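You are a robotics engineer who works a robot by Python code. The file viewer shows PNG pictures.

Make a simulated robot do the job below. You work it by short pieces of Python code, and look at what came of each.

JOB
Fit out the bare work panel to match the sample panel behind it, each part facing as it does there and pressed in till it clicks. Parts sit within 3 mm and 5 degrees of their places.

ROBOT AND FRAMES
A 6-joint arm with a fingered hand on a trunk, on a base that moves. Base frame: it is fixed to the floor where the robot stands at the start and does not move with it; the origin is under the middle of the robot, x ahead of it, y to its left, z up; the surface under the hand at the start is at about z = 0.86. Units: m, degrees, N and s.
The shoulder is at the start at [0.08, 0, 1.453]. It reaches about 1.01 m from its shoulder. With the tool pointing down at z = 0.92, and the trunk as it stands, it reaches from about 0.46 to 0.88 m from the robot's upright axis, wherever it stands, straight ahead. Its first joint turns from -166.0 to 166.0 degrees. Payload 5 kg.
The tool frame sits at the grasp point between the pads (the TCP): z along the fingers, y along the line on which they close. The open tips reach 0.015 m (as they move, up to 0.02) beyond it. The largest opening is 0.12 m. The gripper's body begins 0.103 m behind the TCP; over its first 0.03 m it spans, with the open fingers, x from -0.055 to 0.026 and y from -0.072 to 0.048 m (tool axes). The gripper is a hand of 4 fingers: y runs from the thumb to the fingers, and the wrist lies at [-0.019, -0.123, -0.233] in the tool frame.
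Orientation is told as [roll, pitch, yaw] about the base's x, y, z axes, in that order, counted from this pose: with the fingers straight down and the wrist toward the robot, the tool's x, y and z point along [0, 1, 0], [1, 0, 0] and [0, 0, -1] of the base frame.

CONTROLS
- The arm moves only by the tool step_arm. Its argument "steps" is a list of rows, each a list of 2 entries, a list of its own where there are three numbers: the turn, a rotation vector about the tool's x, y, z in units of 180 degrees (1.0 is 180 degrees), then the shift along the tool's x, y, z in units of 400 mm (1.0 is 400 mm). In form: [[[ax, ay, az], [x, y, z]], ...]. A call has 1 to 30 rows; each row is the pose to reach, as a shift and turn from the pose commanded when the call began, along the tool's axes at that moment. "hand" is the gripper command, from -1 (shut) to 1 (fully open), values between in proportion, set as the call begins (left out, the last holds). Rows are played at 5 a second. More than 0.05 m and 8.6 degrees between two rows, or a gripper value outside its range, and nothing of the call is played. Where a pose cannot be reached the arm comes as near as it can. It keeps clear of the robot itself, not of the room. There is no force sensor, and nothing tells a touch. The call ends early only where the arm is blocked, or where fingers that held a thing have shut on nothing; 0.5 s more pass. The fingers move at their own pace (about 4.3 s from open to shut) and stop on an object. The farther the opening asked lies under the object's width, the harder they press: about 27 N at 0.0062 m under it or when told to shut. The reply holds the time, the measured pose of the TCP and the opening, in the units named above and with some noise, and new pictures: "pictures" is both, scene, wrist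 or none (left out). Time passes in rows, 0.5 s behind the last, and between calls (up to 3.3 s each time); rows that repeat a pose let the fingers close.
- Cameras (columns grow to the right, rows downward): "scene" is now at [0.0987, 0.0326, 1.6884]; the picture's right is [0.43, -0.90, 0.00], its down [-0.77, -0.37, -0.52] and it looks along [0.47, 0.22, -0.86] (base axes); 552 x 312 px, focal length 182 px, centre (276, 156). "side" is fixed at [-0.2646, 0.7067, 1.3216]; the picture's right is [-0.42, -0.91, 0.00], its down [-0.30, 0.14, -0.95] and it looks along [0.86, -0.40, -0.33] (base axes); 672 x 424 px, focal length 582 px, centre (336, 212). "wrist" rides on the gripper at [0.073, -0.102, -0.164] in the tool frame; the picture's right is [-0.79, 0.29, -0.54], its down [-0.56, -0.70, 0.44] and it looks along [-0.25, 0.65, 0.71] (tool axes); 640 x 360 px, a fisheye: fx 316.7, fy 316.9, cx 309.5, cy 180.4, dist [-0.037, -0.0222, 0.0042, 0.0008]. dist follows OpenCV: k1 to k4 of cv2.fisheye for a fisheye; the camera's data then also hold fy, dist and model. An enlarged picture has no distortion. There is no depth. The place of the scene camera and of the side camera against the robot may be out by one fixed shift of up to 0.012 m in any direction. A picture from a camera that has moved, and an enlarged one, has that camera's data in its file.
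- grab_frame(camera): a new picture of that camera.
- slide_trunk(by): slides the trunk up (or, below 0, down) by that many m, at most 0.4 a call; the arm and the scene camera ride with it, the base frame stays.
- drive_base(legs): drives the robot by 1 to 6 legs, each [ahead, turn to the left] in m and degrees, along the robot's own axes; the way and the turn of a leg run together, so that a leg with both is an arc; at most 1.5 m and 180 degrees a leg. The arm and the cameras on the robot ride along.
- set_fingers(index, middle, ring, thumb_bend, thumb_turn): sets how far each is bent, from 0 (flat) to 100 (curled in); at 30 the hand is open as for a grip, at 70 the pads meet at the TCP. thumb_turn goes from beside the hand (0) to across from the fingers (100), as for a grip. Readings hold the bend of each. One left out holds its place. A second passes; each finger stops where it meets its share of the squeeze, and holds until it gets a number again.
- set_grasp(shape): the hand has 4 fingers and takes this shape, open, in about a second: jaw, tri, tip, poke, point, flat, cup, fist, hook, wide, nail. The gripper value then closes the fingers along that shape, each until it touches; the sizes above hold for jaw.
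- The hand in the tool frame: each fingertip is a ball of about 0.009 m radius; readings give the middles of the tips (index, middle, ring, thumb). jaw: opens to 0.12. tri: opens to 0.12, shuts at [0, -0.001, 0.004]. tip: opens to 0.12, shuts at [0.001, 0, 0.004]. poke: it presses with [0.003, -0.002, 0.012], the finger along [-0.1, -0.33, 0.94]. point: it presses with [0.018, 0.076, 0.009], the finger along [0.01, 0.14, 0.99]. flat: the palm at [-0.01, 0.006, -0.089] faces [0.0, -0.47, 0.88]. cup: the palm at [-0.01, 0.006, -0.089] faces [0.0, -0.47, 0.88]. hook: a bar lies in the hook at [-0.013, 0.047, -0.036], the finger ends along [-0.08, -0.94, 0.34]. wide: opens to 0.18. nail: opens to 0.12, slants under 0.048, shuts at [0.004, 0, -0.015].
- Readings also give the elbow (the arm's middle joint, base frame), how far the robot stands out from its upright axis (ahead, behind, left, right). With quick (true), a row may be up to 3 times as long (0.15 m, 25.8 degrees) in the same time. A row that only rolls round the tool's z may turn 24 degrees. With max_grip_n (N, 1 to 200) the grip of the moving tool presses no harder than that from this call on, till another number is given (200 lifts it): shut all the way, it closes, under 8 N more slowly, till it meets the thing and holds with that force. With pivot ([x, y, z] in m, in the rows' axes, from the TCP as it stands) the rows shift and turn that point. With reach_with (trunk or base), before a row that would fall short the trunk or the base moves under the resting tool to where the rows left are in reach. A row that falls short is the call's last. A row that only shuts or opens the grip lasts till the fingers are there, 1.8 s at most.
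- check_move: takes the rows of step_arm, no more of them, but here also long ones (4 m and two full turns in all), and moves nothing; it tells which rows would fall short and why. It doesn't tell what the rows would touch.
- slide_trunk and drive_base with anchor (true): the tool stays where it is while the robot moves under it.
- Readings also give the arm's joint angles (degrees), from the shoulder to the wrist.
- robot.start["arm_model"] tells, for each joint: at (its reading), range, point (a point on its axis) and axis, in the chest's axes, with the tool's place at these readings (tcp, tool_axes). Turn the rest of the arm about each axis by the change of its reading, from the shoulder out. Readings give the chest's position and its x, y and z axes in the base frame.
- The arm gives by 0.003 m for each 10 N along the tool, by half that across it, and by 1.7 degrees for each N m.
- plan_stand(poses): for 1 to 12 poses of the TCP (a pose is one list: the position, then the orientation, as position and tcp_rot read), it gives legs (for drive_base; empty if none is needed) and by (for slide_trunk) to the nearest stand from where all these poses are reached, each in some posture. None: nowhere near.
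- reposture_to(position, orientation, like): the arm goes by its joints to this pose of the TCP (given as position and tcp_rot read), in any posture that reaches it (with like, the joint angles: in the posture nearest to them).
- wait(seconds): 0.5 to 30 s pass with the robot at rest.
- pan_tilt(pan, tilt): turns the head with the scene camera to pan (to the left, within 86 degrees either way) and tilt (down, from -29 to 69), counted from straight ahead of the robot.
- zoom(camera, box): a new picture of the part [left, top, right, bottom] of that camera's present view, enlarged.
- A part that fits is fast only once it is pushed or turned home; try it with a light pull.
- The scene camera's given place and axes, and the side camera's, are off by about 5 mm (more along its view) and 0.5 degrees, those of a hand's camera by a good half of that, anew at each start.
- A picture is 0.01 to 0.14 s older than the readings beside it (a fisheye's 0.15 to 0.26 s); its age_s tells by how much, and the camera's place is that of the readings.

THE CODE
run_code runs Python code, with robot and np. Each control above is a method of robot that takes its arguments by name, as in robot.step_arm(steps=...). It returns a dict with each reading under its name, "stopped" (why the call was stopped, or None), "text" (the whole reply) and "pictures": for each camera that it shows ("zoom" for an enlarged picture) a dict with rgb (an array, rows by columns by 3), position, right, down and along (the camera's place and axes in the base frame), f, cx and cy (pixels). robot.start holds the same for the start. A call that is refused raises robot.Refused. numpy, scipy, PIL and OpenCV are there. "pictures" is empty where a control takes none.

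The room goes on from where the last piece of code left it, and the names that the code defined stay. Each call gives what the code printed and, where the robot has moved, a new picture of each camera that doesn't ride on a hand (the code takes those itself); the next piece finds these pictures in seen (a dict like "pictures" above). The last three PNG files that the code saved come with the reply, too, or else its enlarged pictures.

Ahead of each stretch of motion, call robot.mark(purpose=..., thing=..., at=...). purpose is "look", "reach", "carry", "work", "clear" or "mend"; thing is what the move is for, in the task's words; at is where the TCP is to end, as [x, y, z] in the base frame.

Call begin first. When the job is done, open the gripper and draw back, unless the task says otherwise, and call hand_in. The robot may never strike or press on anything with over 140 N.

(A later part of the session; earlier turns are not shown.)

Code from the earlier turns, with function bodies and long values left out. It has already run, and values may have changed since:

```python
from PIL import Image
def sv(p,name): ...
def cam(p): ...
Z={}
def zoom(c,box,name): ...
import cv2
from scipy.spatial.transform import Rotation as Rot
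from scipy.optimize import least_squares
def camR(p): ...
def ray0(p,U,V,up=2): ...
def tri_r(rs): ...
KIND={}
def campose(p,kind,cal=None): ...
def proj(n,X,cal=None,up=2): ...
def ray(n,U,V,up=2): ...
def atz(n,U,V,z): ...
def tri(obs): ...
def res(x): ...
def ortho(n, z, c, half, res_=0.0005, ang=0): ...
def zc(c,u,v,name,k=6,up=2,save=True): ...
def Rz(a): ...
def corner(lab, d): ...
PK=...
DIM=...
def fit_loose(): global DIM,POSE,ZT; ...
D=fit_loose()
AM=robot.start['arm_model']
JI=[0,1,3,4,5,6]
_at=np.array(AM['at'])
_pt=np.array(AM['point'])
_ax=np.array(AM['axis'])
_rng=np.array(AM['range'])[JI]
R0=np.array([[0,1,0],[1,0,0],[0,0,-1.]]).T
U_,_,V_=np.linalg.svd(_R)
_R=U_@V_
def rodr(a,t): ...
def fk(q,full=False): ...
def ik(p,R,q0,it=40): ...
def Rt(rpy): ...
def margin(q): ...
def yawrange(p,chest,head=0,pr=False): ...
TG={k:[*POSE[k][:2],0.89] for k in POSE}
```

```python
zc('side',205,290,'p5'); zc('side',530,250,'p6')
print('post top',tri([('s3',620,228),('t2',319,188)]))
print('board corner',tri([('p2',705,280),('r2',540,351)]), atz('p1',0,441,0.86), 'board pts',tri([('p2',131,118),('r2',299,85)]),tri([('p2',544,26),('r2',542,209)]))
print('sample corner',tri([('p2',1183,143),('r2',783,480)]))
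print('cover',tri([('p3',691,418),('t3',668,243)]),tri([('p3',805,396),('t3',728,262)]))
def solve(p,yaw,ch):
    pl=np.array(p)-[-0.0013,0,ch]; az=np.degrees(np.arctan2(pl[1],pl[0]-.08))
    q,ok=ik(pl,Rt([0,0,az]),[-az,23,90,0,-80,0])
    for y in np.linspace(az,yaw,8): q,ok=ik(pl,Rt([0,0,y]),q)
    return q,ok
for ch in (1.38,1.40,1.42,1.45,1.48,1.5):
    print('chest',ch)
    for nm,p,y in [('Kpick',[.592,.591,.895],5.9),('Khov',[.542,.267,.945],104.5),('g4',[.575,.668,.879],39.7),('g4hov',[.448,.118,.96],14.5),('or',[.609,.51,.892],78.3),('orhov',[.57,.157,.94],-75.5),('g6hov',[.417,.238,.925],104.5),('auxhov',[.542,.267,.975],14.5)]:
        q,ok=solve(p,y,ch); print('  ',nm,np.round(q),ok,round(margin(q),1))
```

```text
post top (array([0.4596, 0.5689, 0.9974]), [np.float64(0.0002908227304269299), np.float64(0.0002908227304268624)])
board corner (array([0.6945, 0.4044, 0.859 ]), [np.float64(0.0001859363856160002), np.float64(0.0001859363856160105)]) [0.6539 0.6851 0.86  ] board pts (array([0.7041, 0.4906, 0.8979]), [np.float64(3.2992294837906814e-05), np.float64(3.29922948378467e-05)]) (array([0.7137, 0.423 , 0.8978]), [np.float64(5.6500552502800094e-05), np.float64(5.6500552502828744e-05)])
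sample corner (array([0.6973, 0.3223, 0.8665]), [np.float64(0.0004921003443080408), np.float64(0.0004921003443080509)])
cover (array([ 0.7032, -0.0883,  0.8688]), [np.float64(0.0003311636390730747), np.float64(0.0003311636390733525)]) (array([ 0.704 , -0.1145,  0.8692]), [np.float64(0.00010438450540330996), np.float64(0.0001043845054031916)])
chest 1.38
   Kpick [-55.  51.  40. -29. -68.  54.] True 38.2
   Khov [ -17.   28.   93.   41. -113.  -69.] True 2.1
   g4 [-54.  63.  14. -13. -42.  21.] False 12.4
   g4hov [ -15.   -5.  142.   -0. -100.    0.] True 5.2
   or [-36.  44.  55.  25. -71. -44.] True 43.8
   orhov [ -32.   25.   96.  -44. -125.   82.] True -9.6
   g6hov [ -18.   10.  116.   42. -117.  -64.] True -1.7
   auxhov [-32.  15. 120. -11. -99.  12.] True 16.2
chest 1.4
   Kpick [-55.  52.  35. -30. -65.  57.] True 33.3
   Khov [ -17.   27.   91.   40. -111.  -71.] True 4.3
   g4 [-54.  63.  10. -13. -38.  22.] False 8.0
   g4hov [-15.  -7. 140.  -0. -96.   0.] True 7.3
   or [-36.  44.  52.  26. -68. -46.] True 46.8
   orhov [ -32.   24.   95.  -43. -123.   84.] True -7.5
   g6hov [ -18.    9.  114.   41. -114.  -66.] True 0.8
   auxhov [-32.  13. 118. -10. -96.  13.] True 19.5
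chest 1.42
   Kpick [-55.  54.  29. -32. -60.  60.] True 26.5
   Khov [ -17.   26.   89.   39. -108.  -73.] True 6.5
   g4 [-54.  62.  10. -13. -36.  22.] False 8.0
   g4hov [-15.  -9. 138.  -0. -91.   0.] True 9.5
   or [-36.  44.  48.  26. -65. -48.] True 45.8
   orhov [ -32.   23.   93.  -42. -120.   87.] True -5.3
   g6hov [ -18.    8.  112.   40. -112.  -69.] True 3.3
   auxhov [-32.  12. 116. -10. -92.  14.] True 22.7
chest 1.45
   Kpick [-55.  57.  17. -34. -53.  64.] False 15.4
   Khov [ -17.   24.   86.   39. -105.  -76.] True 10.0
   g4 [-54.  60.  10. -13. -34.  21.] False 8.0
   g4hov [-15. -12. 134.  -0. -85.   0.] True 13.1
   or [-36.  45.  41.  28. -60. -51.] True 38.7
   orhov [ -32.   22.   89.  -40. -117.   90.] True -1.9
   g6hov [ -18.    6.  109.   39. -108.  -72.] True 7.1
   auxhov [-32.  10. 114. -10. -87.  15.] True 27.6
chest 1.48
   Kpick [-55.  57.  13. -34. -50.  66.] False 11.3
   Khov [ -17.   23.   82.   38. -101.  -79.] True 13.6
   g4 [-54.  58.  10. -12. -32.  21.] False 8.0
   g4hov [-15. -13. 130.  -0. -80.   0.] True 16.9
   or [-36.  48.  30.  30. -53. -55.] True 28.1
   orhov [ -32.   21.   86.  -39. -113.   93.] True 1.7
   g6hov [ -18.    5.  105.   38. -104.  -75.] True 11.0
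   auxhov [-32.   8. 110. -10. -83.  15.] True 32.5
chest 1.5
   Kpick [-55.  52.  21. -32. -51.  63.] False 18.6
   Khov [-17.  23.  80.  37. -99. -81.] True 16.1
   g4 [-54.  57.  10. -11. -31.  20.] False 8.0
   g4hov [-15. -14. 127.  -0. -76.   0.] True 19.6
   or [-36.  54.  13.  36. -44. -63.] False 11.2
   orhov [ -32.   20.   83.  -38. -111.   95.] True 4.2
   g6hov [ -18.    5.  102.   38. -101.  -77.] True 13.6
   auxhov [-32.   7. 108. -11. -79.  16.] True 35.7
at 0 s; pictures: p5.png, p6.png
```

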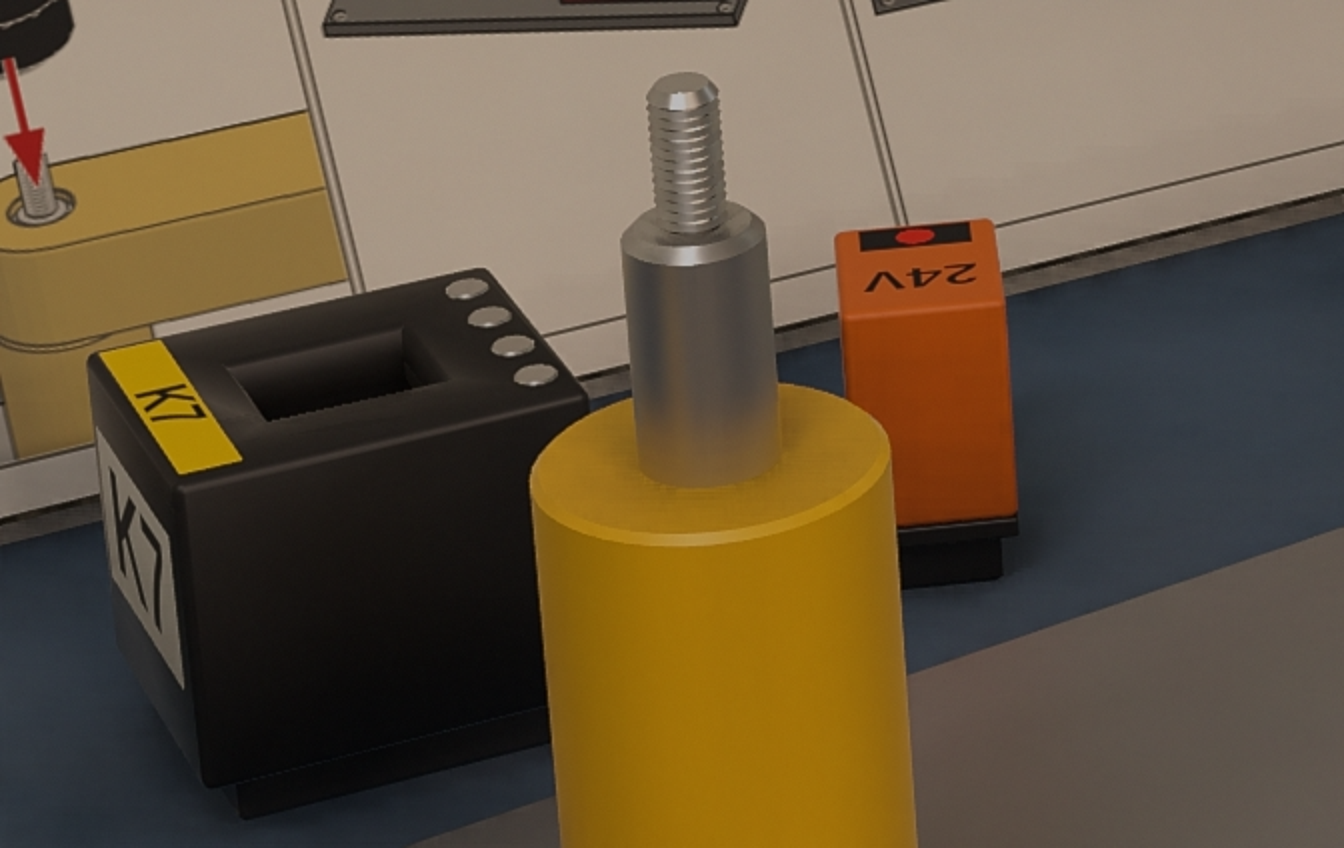

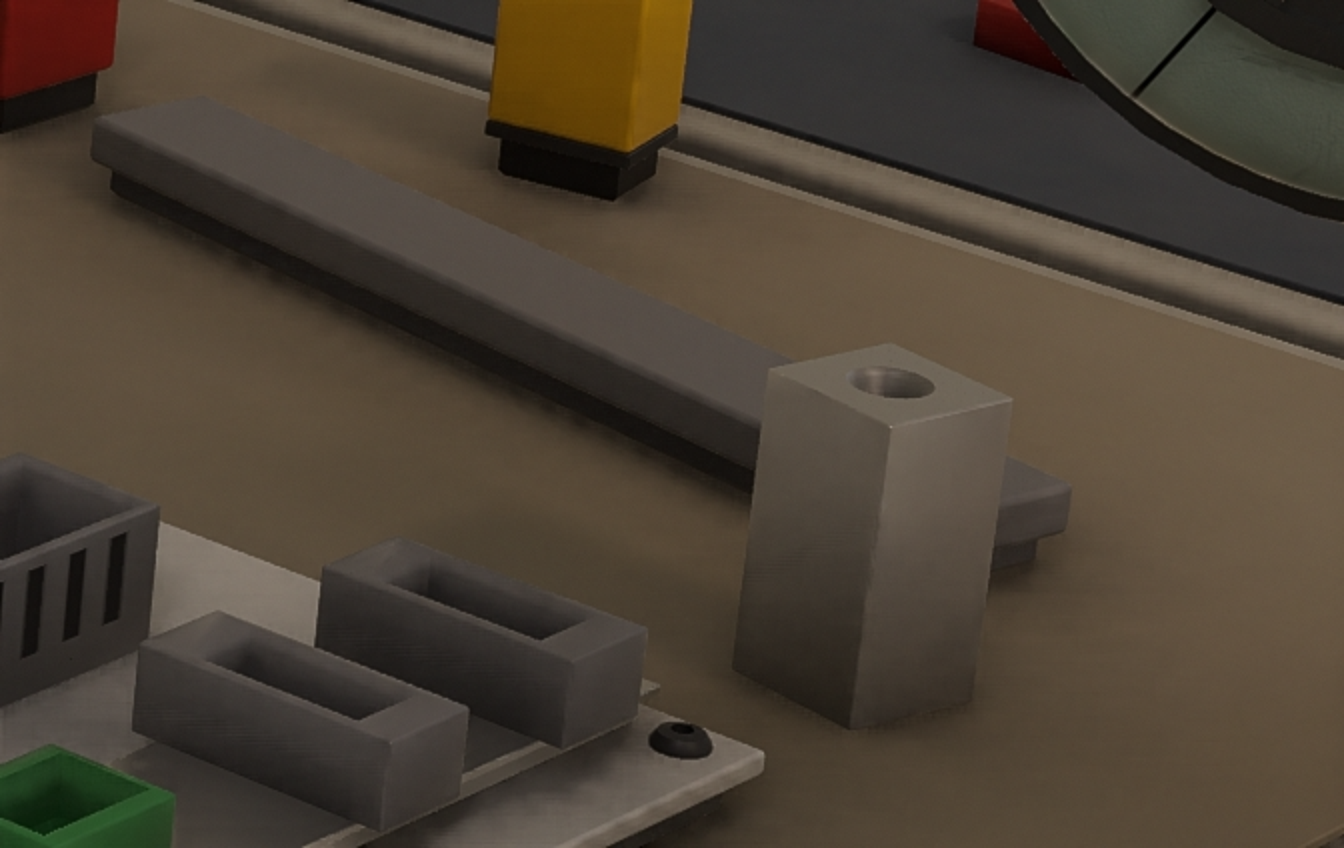

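```python
from scipy.interpolate import CubicSpline, PchipInterpolator
from scipy.spatial.transform import Slerp
CMD={'p':np.array(robot.start['position']),'R':Rt([0,0,0])}
LAST=robot.start; LOG=[]
def rpy(R): return Rot.from_matrix(R@R0.T).as_euler('xyz',degrees=True)
def show(r):
    print('t',r['t'],'pos',r['position'],'rot',r['tcp_rot'],'err',np.round((np.array(r['position'])-CMD['p'])*1000,1),'gap',r['finger_gap'],'stop',r['stopped'],'chest',r['chest position'][2])
    print('   tips',r['fingertips'],'q',r['joint angles'])
def rows_of(poses):
    return [[(Rot.from_matrix(CMD['R'].T@R).as_rotvec()/np.pi).tolist(),(CMD['R'].T@(p-CMD['p'])/0.4).tolist()] for p,R in poses]
def play(poses,gap=None,**kw):
    global LAST
    if gap is not None: kw['hand']=float(np.clip(gap/0.06-1,-1,1))
    r=robot.step_arm(steps=rows_of(poses),**kw); CMD['p'],CMD['R']=np.array(poses[-1][0]),poses[-1][1]
    LAST=r; LOG.append((CMD['p'].copy(),CMD['R'].copy(),r)); show(r)
    if r['stopped'] or 'short' in r['text']: print(r['text'])
    return r
def path(wps,v=0.042,w=7.5,blend=0.04,nmin=2):
    # wps: list of (p, rpy or yaw); rounded polyline, eased at both ends
    P=[np.r_[CMD['p'],rpy(CMD['R'])]]
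    for p,a in wps: P.append(np.r_[p,[0,0,a] if np.isscalar(a) else a])
    P=np.array(P); sc=np.r_[[1/v]*3,[1/w]*3]
    def ln(d): return np.maximum(np.linalg.norm(d[:,:3],axis=1)/v,np.linalg.norm(d[:,3:],axis=1)/w)
    pts=[P[0]]
    for i in range(1,len(P)-1):
        a,b,c=P[i-1],P[i],P[i+1]
        fa=min(0.5,blend/max(np.linalg.norm((b-a)[:3]),1e-6)); fc=min(0.5,blend/max(np.linalg.norm((c-b)[:3]),1e-6))
        A=b+(a-b)*fa;C=b+(c-b)*fc
        for t in np.linspace(0,1,12): pts.append((1-t)**2*A+2*t*(1-t)*b+t*t*C)
    pts.append(P[-1]); pts=np.array(pts); s=np.r_[0,np.cumsum(ln(np.diff(pts,axis=0))+1e-9)]
    n=nmin
    while True:
        k=np.arange(n); sp=np.minimum(1,np.minimum((k+1)/2.5,(n-k)/3.0))
        if sp.sum()>=s[-1]: break
        n+=1
    ss=np.cumsum(sp)/sp.sum()*s[-1]
    Q=np.array([np.interp(ss,s,pts[:,j]) for j in range(6)]).T
    return [(q[:3],Rt(q[3:])) for q in Q]
def simq(poses,ch=None):
    q=np.array(LAST['joint angles'])[JI]; c=np.array(LAST['chest position']); 
    if ch: c[2]=ch
    m=[]
    for p,R in poses:
        q,ok=ik(p-c,R,q); m.append(round(margin(q),1) if ok else -99)
    return m
def go(wps,gap=None,kw={},**k):
    ps=path(wps,**k); m=simq(ps)
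    if min(m)<0 or len(ps)>30: print('NOT PLAYED',len(ps),m); raise RuntimeError('reach')
    return play(ps,gap,**kw)
def mark(pu,th,at): robot.mark(purpose=pu,thing=th,at=[float(a) for a in at])
def trunk(by,**k):
    global LAST
    z0=LAST['chest position'][2]; r=robot.slide_trunk(by=float(by),**k); LAST=r
    if not k.get('anchor'): CMD['p']=CMD['p']+[0,0,by]
    show(r); return r
def shape(s):
    global LAST
    r=robot.set_grasp(shape=s); LAST=r; show(r); print(r['bend']); return r
# keep a few more enlarged wrist views from the start pose
zc('wrist',130,190,'rc',save=False); zc('wrist',230,235,'rd',save=False); zc('wrist',60,140,'re',save=False); zc('wrist',80,330,'rf',save=False)
mark('reach','contactor K7',[.592,.591,.897])
shape('tri')
zc('side',410,85,'hand',k=3)
print(simq(path([([.592,.591,1.0],5.9)])))
```

```text
t 0.9 pos [0.5512, 0.225, 1.1344] rot [0.1, 0.0, 0.0] err [ 0.  -0.1  0. ] gap 0.1186 stop None chest 1.4533
   tips [[0.0112, 0.0678, 0.0045], [-0.0114, 0.0692, 0.0054], [-0.0323, -0.0087, -0.0629], [-0.0001, -0.0697, 0.0024]] q [-30.4, 23.4, 0.0, 125.9, -19.6, -114.9, 16.6]
[31.0, 30.0, 94.0, 30.0, 97.0]
[np.float64(1.5), np.float64(4.0), np.float64(7.2), np.float64(10.4), np.float64(13.8), np.float64(17.3), np.float64(21.0), np.float64(25.1), np.float64(29.7), np.float64(35.0), np.float64(39.3), np.float64(41.9)]
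at 1 s; pictures: scene, side, hand.png
```

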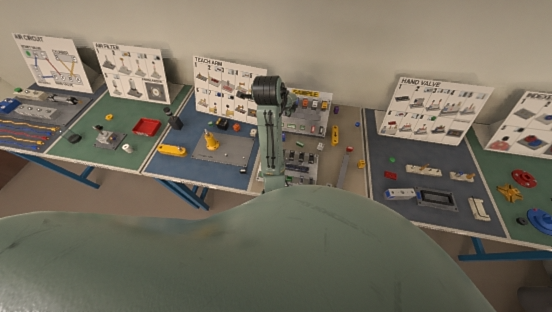

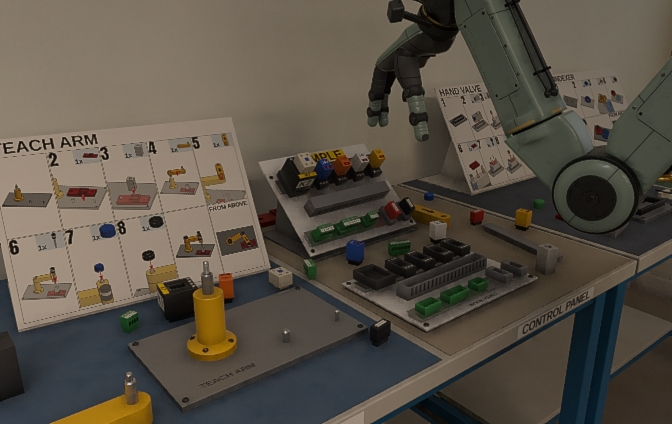

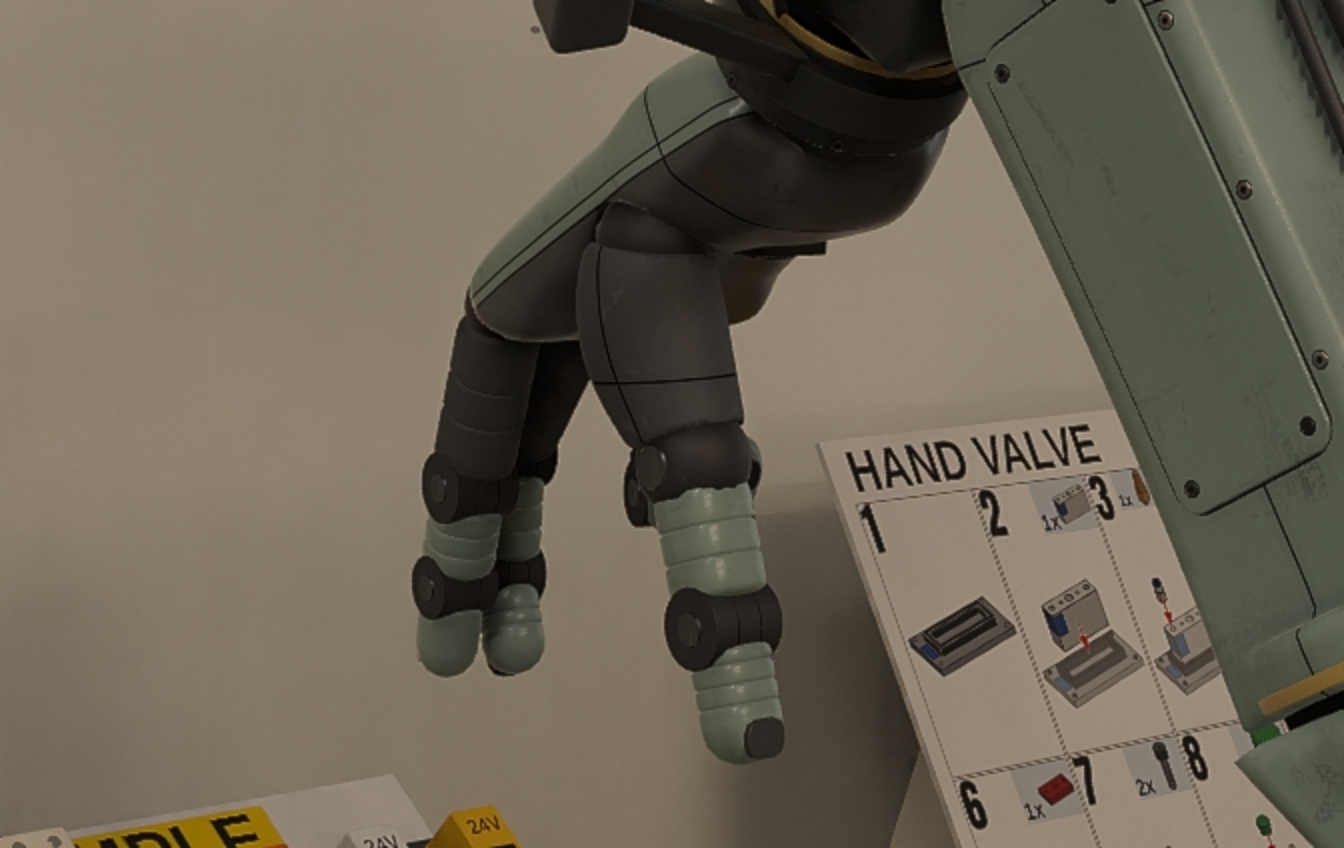

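```python
TIPS0=(np.array(LAST['position']),Rt(LAST['tcp_rot']),np.array(LAST['fingertips']))
trunk(-0.035)
go([([.592,.591,1.02],5.9),([.592,.591,.955],5.9)],gap=0.066,blend=0.06)
def wcam():
    return robot.grab_frame(camera='wrist')['pictures']['wrist']
def pix(c,X):
    p=robot.grab_frame(camera=c)['pictures'][c]; o,R=campose(p,c); q=(np.array(X)-o)@R
    if c!='wrist': return p['f']*q[0]/q[2]+p['cx'],p['f']*q[1]/q[2]+p['cy']
    r=np.hypot(q[0],q[1]); th=np.arctan2(r,q[2]); k=p['dist']; td=th*(1+k[0]*th**2+k[1]*th**4+k[2]*th**6+k[3]*th**8)
    return p['f']*td*q[0]/r+p['cx'],p['fy']*td*q[1]/r+p['cy']
HP={}
def look(c,X,name,k=6,save=True):
    u,v=pix(c,X); p=zc(c,u,v,name,k=k,save=save); HP[name]=(CMD['p'].copy(),CMD['R'].copy(),LAST); return p
w=robot.grab_frame(camera='wrist'); print(w.keys(), w['text']); sv(w['pictures']['wrist'],'w.png')
look('wrist',[.592,.591,.9],'A1',k=3)
look('side',[.592,.591,.93],'A2',k=4)
```

```text
t 1.9 pos [0.5511, 0.2243, 1.0997] rot [0.1, 0.0, 0.0] err [-0.1 -0.8  0.3] gap 0.1186 stop None chest 1.4184
   tips [[0.0112, 0.0678, 0.0045], [-0.0114, 0.0692, 0.0054], [-0.0325, -0.0077, -0.0651], [-0.0001, -0.0697, 0.0024]] q [-30.4, 23.5, 0.0, 125.8, -19.6, -115.0, 16.6]
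t 5.0 pos [0.592, 0.5905, 0.9541] rot [-0.1, -0.1, 5.8] err [ 0.  -0.5 -0.9] gap 0.066 stop None chest 1.4185
   tips [[0.0113, 0.0423, 0.0051], [-0.0125, 0.0423, 0.0046], [-0.0325, -0.0077, -0.0651], [-0.0002, -0.043, 0.0029]] q [-55.0, 50.7, 0.0, 45.4, -28.7, -72.2, 52.3]
dict_keys(['stopped', 'text', 'taken', 'pictures']) taken
at 5 s; pictures: scene, side, w.png, A1.png, A2.png
```

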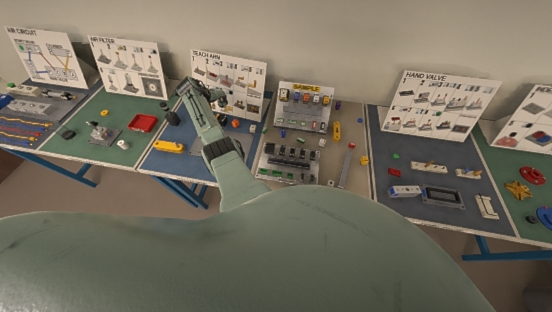

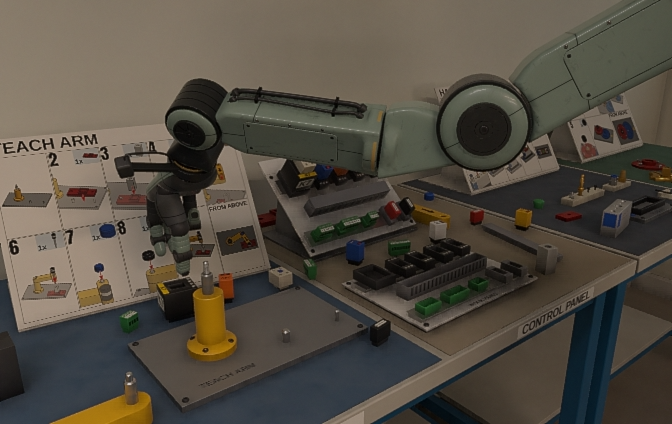

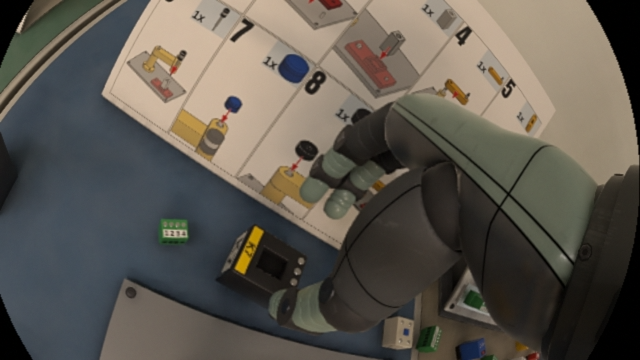

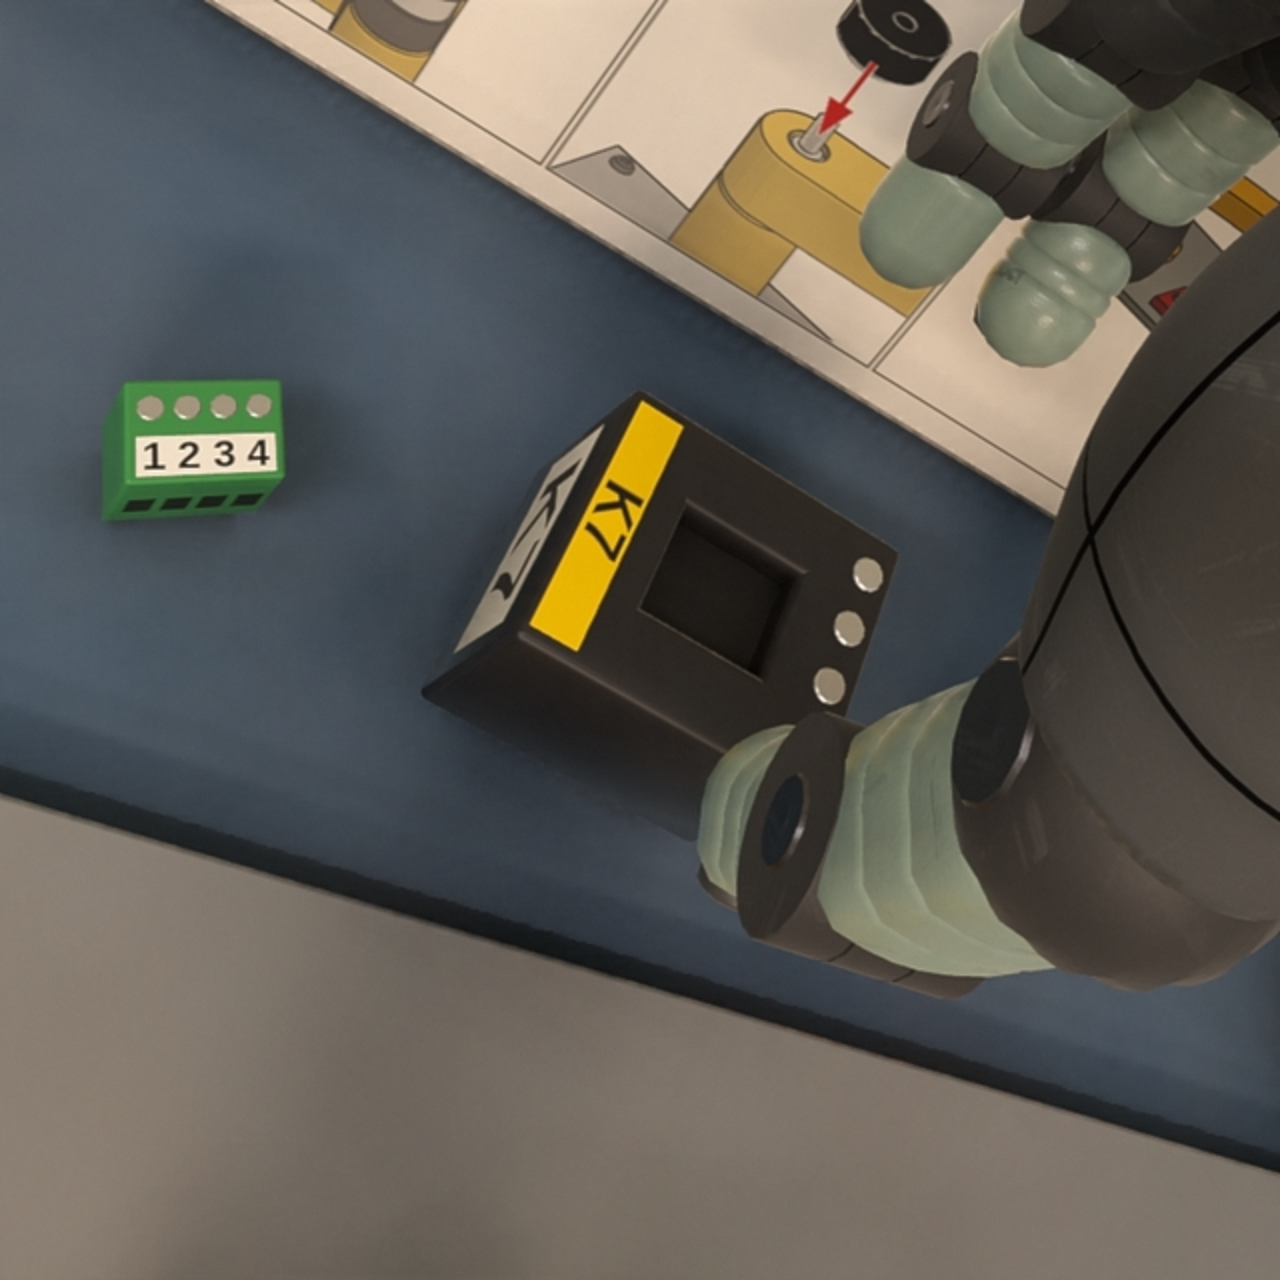

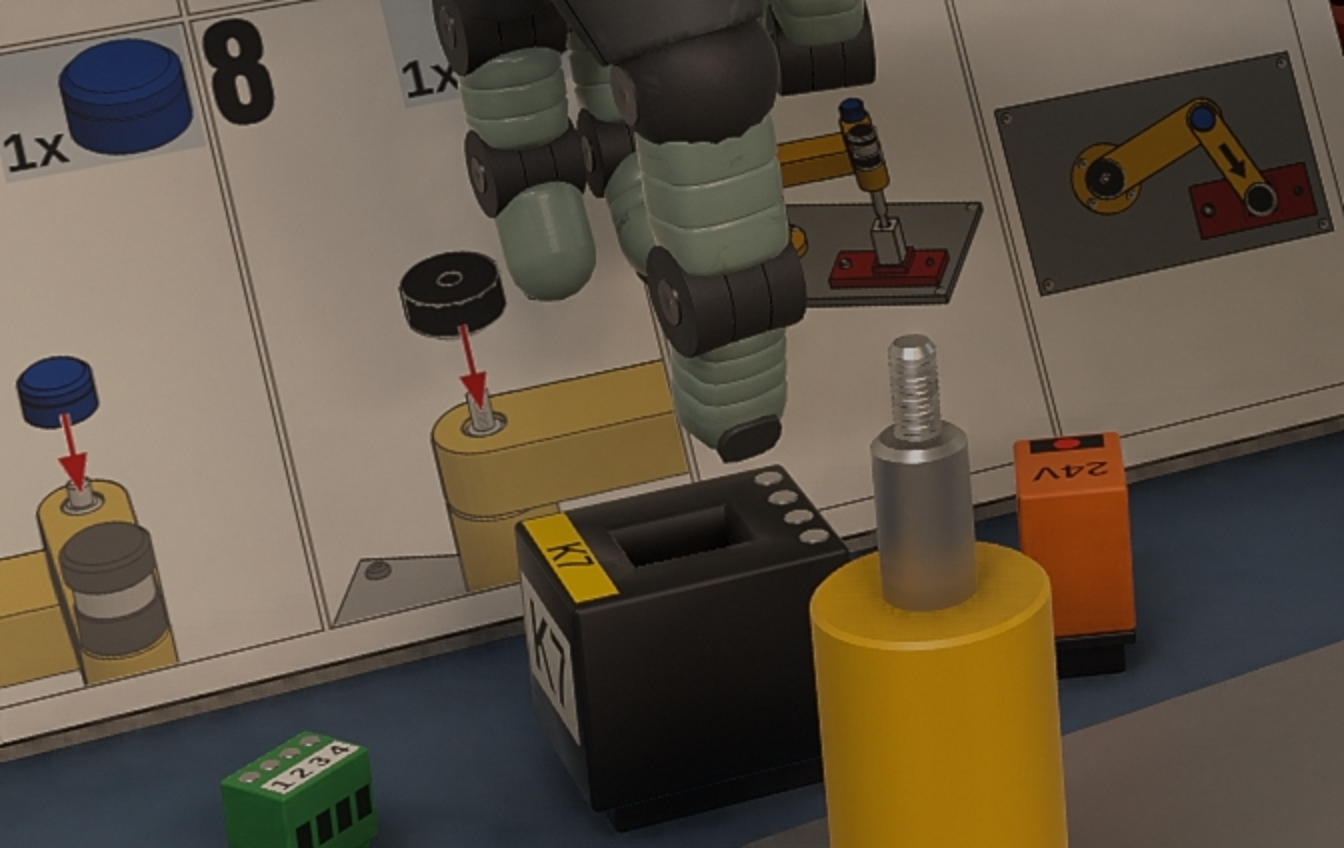

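```python
DIM.update(D)
TYPE={k:PK[k][0] for k in PK}
def box_edges(L,W,z0,z1,c=(0,0)):
    C=[np.array([c[0]+sx*L/2,c[1]+sy*W/2]) for sx,sy in((1,1),(1,-1),(-1,-1),(-1,1))];E=[]
    for i in range(4):
        a,b=C[i],C[(i+1)%4]
        E+=[(np.r_[a,z1],np.r_[b,z1]),(np.r_[a,z0],np.r_[b,z0]),(np.r_[a,z0],np.r_[a,z1])]
    return E
def part_edges(t):
    d=DIM[t]; return box_edges(d[0],d[1],d[5],d[2])+box_edges(d[3],d[4],0,d[5])
def big(n,up=2,gam=1.0):
    im=cv2.resize(Z[n]['rgb'],None,fx=up,fy=up,interpolation=cv2.INTER_CUBIC)
    if gam!=1: im=(255*(im/255.)**gam).astype('u1')
    return np.ascontiguousarray(im)
def drawE(im,n,E,p,R,col=(0,255,255)):
    for a,b in E:
        uv=(proj(n,np.array([p+R@a,p+R@b]))-.5)*16
        cv2.line(im,tuple(uv[0].astype(int).tolist()),tuple(uv[1].astype(int).tolist()),col,1,cv2.LINE_AA,4)
def drawtips(im,n,r=None):
    r=r or HP[n][2]; p=np.array(r['position']);R=Rt(r['tcp_rot']); o,_=campose(Z[n],KIND[n])
    for t in r['fingertips']:
        c=p+R@np.array(t); d=(c-o)/np.linalg.norm(c-o); a=np.cross(d,[0,1,0]);a/=np.linalg.norm(a);b=np.cross(d,a)
        th=np.linspace(0,2*np.pi,40); uv=(proj(n,c+0.0093*(np.outer(np.cos(th),a)+np.outer(np.sin(th),b)))-.5)*16
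        cv2.polylines(im,[uv.astype('i4')],True,(255,0,255),1,cv2.LINE_AA,4)
def loose(k): return np.r_[POSE[k][:2],ZT],Rz(POSE[k][2])
look('wrist',[.63,.37,.885],'A3',k=4)
look('wrist',[.52,.67,.867],'A4',k=5,save=False)
look('scene',[.5,.16,.885],'A5',save=False)
look('scene',[.6,-.1,.87],'A6',save=False)
look('scene',[.8,.2,.95],'A7',save=False)
for n in('A1','A2','A3'):
    im=big(n)
    for k in POSE: drawE(im,n,part_edges(TYPE[k]),*loose(k))
    drawtips(im,n); Image.fromarray(im).save(n+'.png')
```

```text
at 5 s; pictures: A1.png, A2.png, A3.png
```

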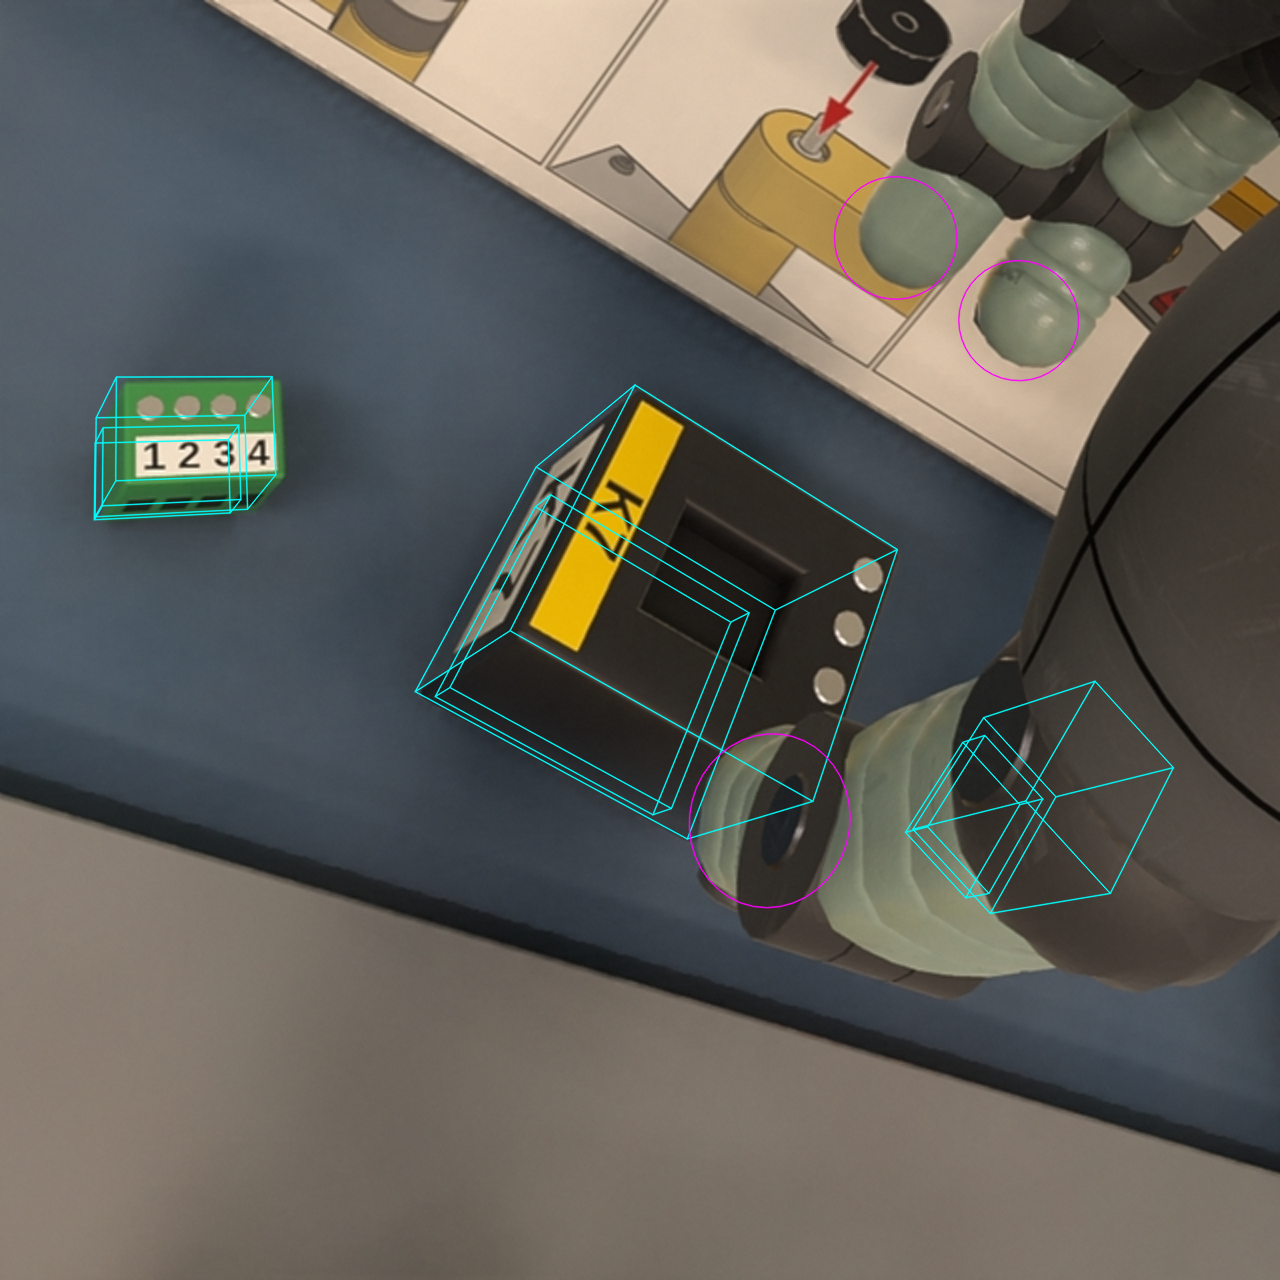

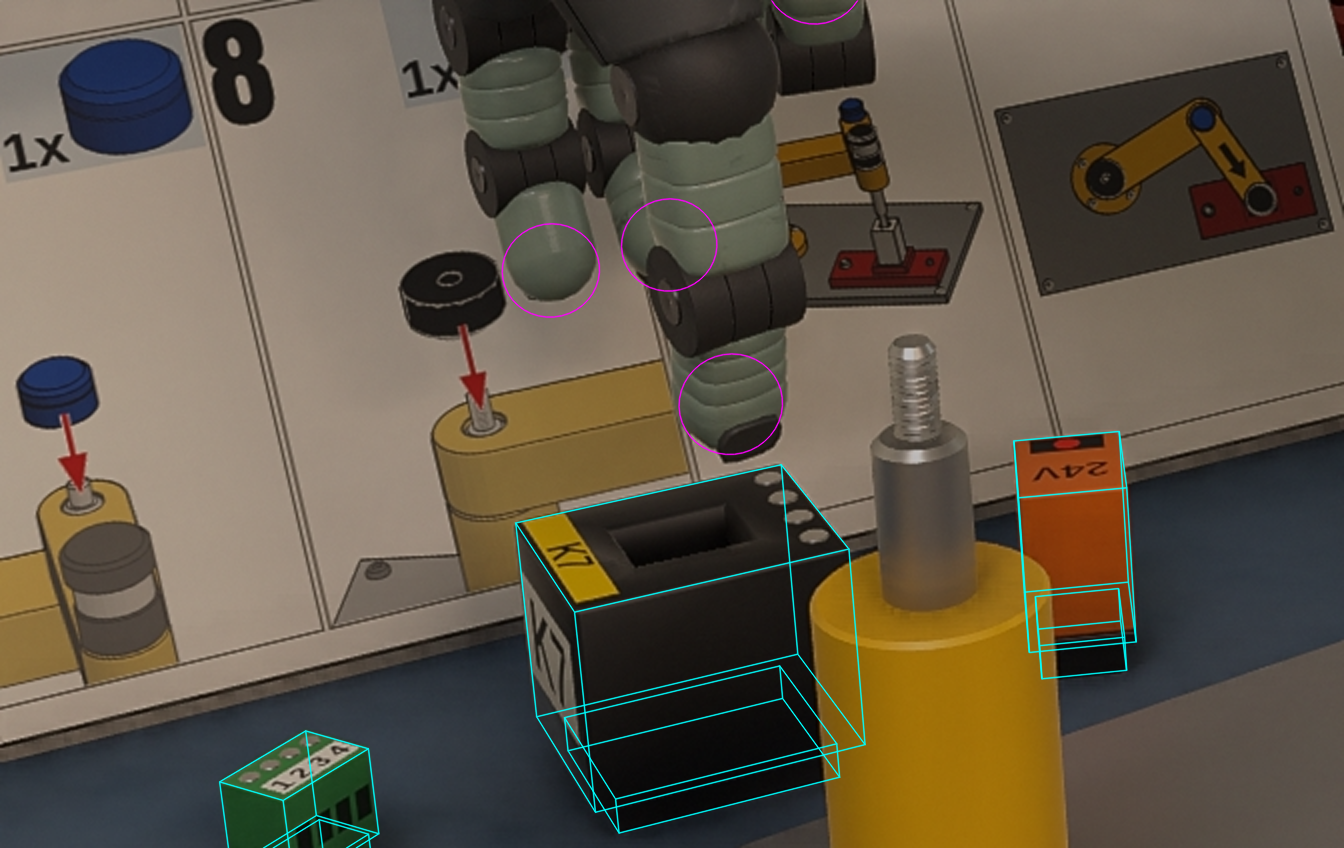

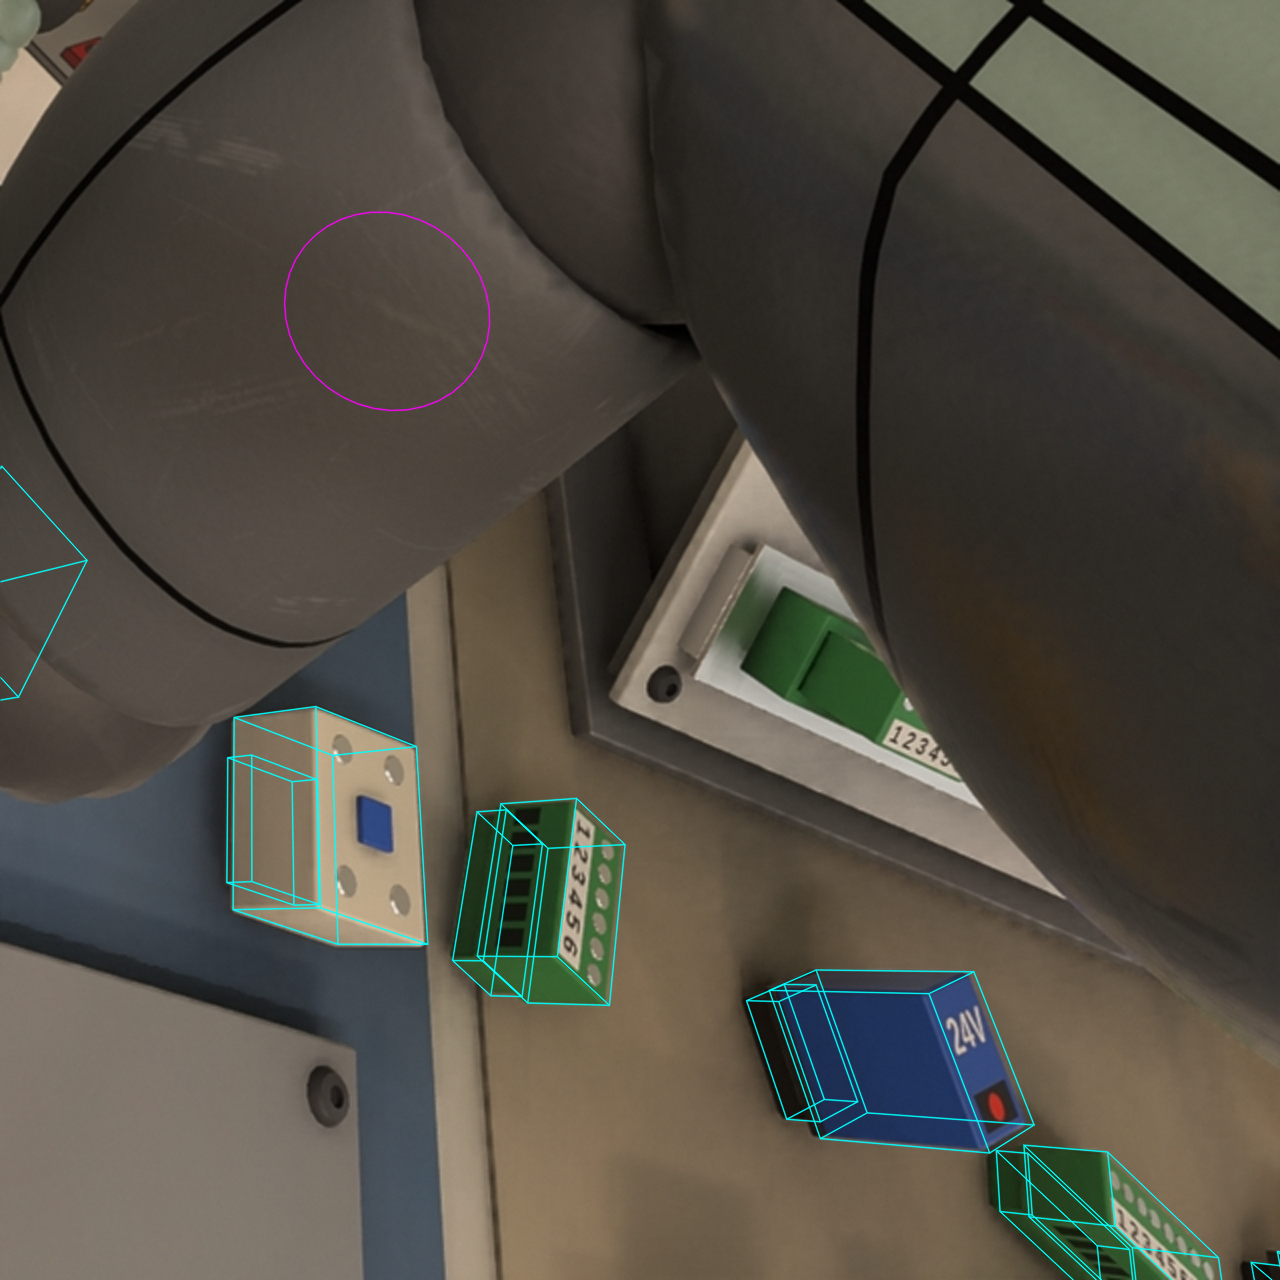

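```python
for n in('A5','A7','A4'): Image.fromarray(big(n)).save(n+'.png')
```

```text
at 5 s; pictures: A5.png, A7.png, A4.png
```

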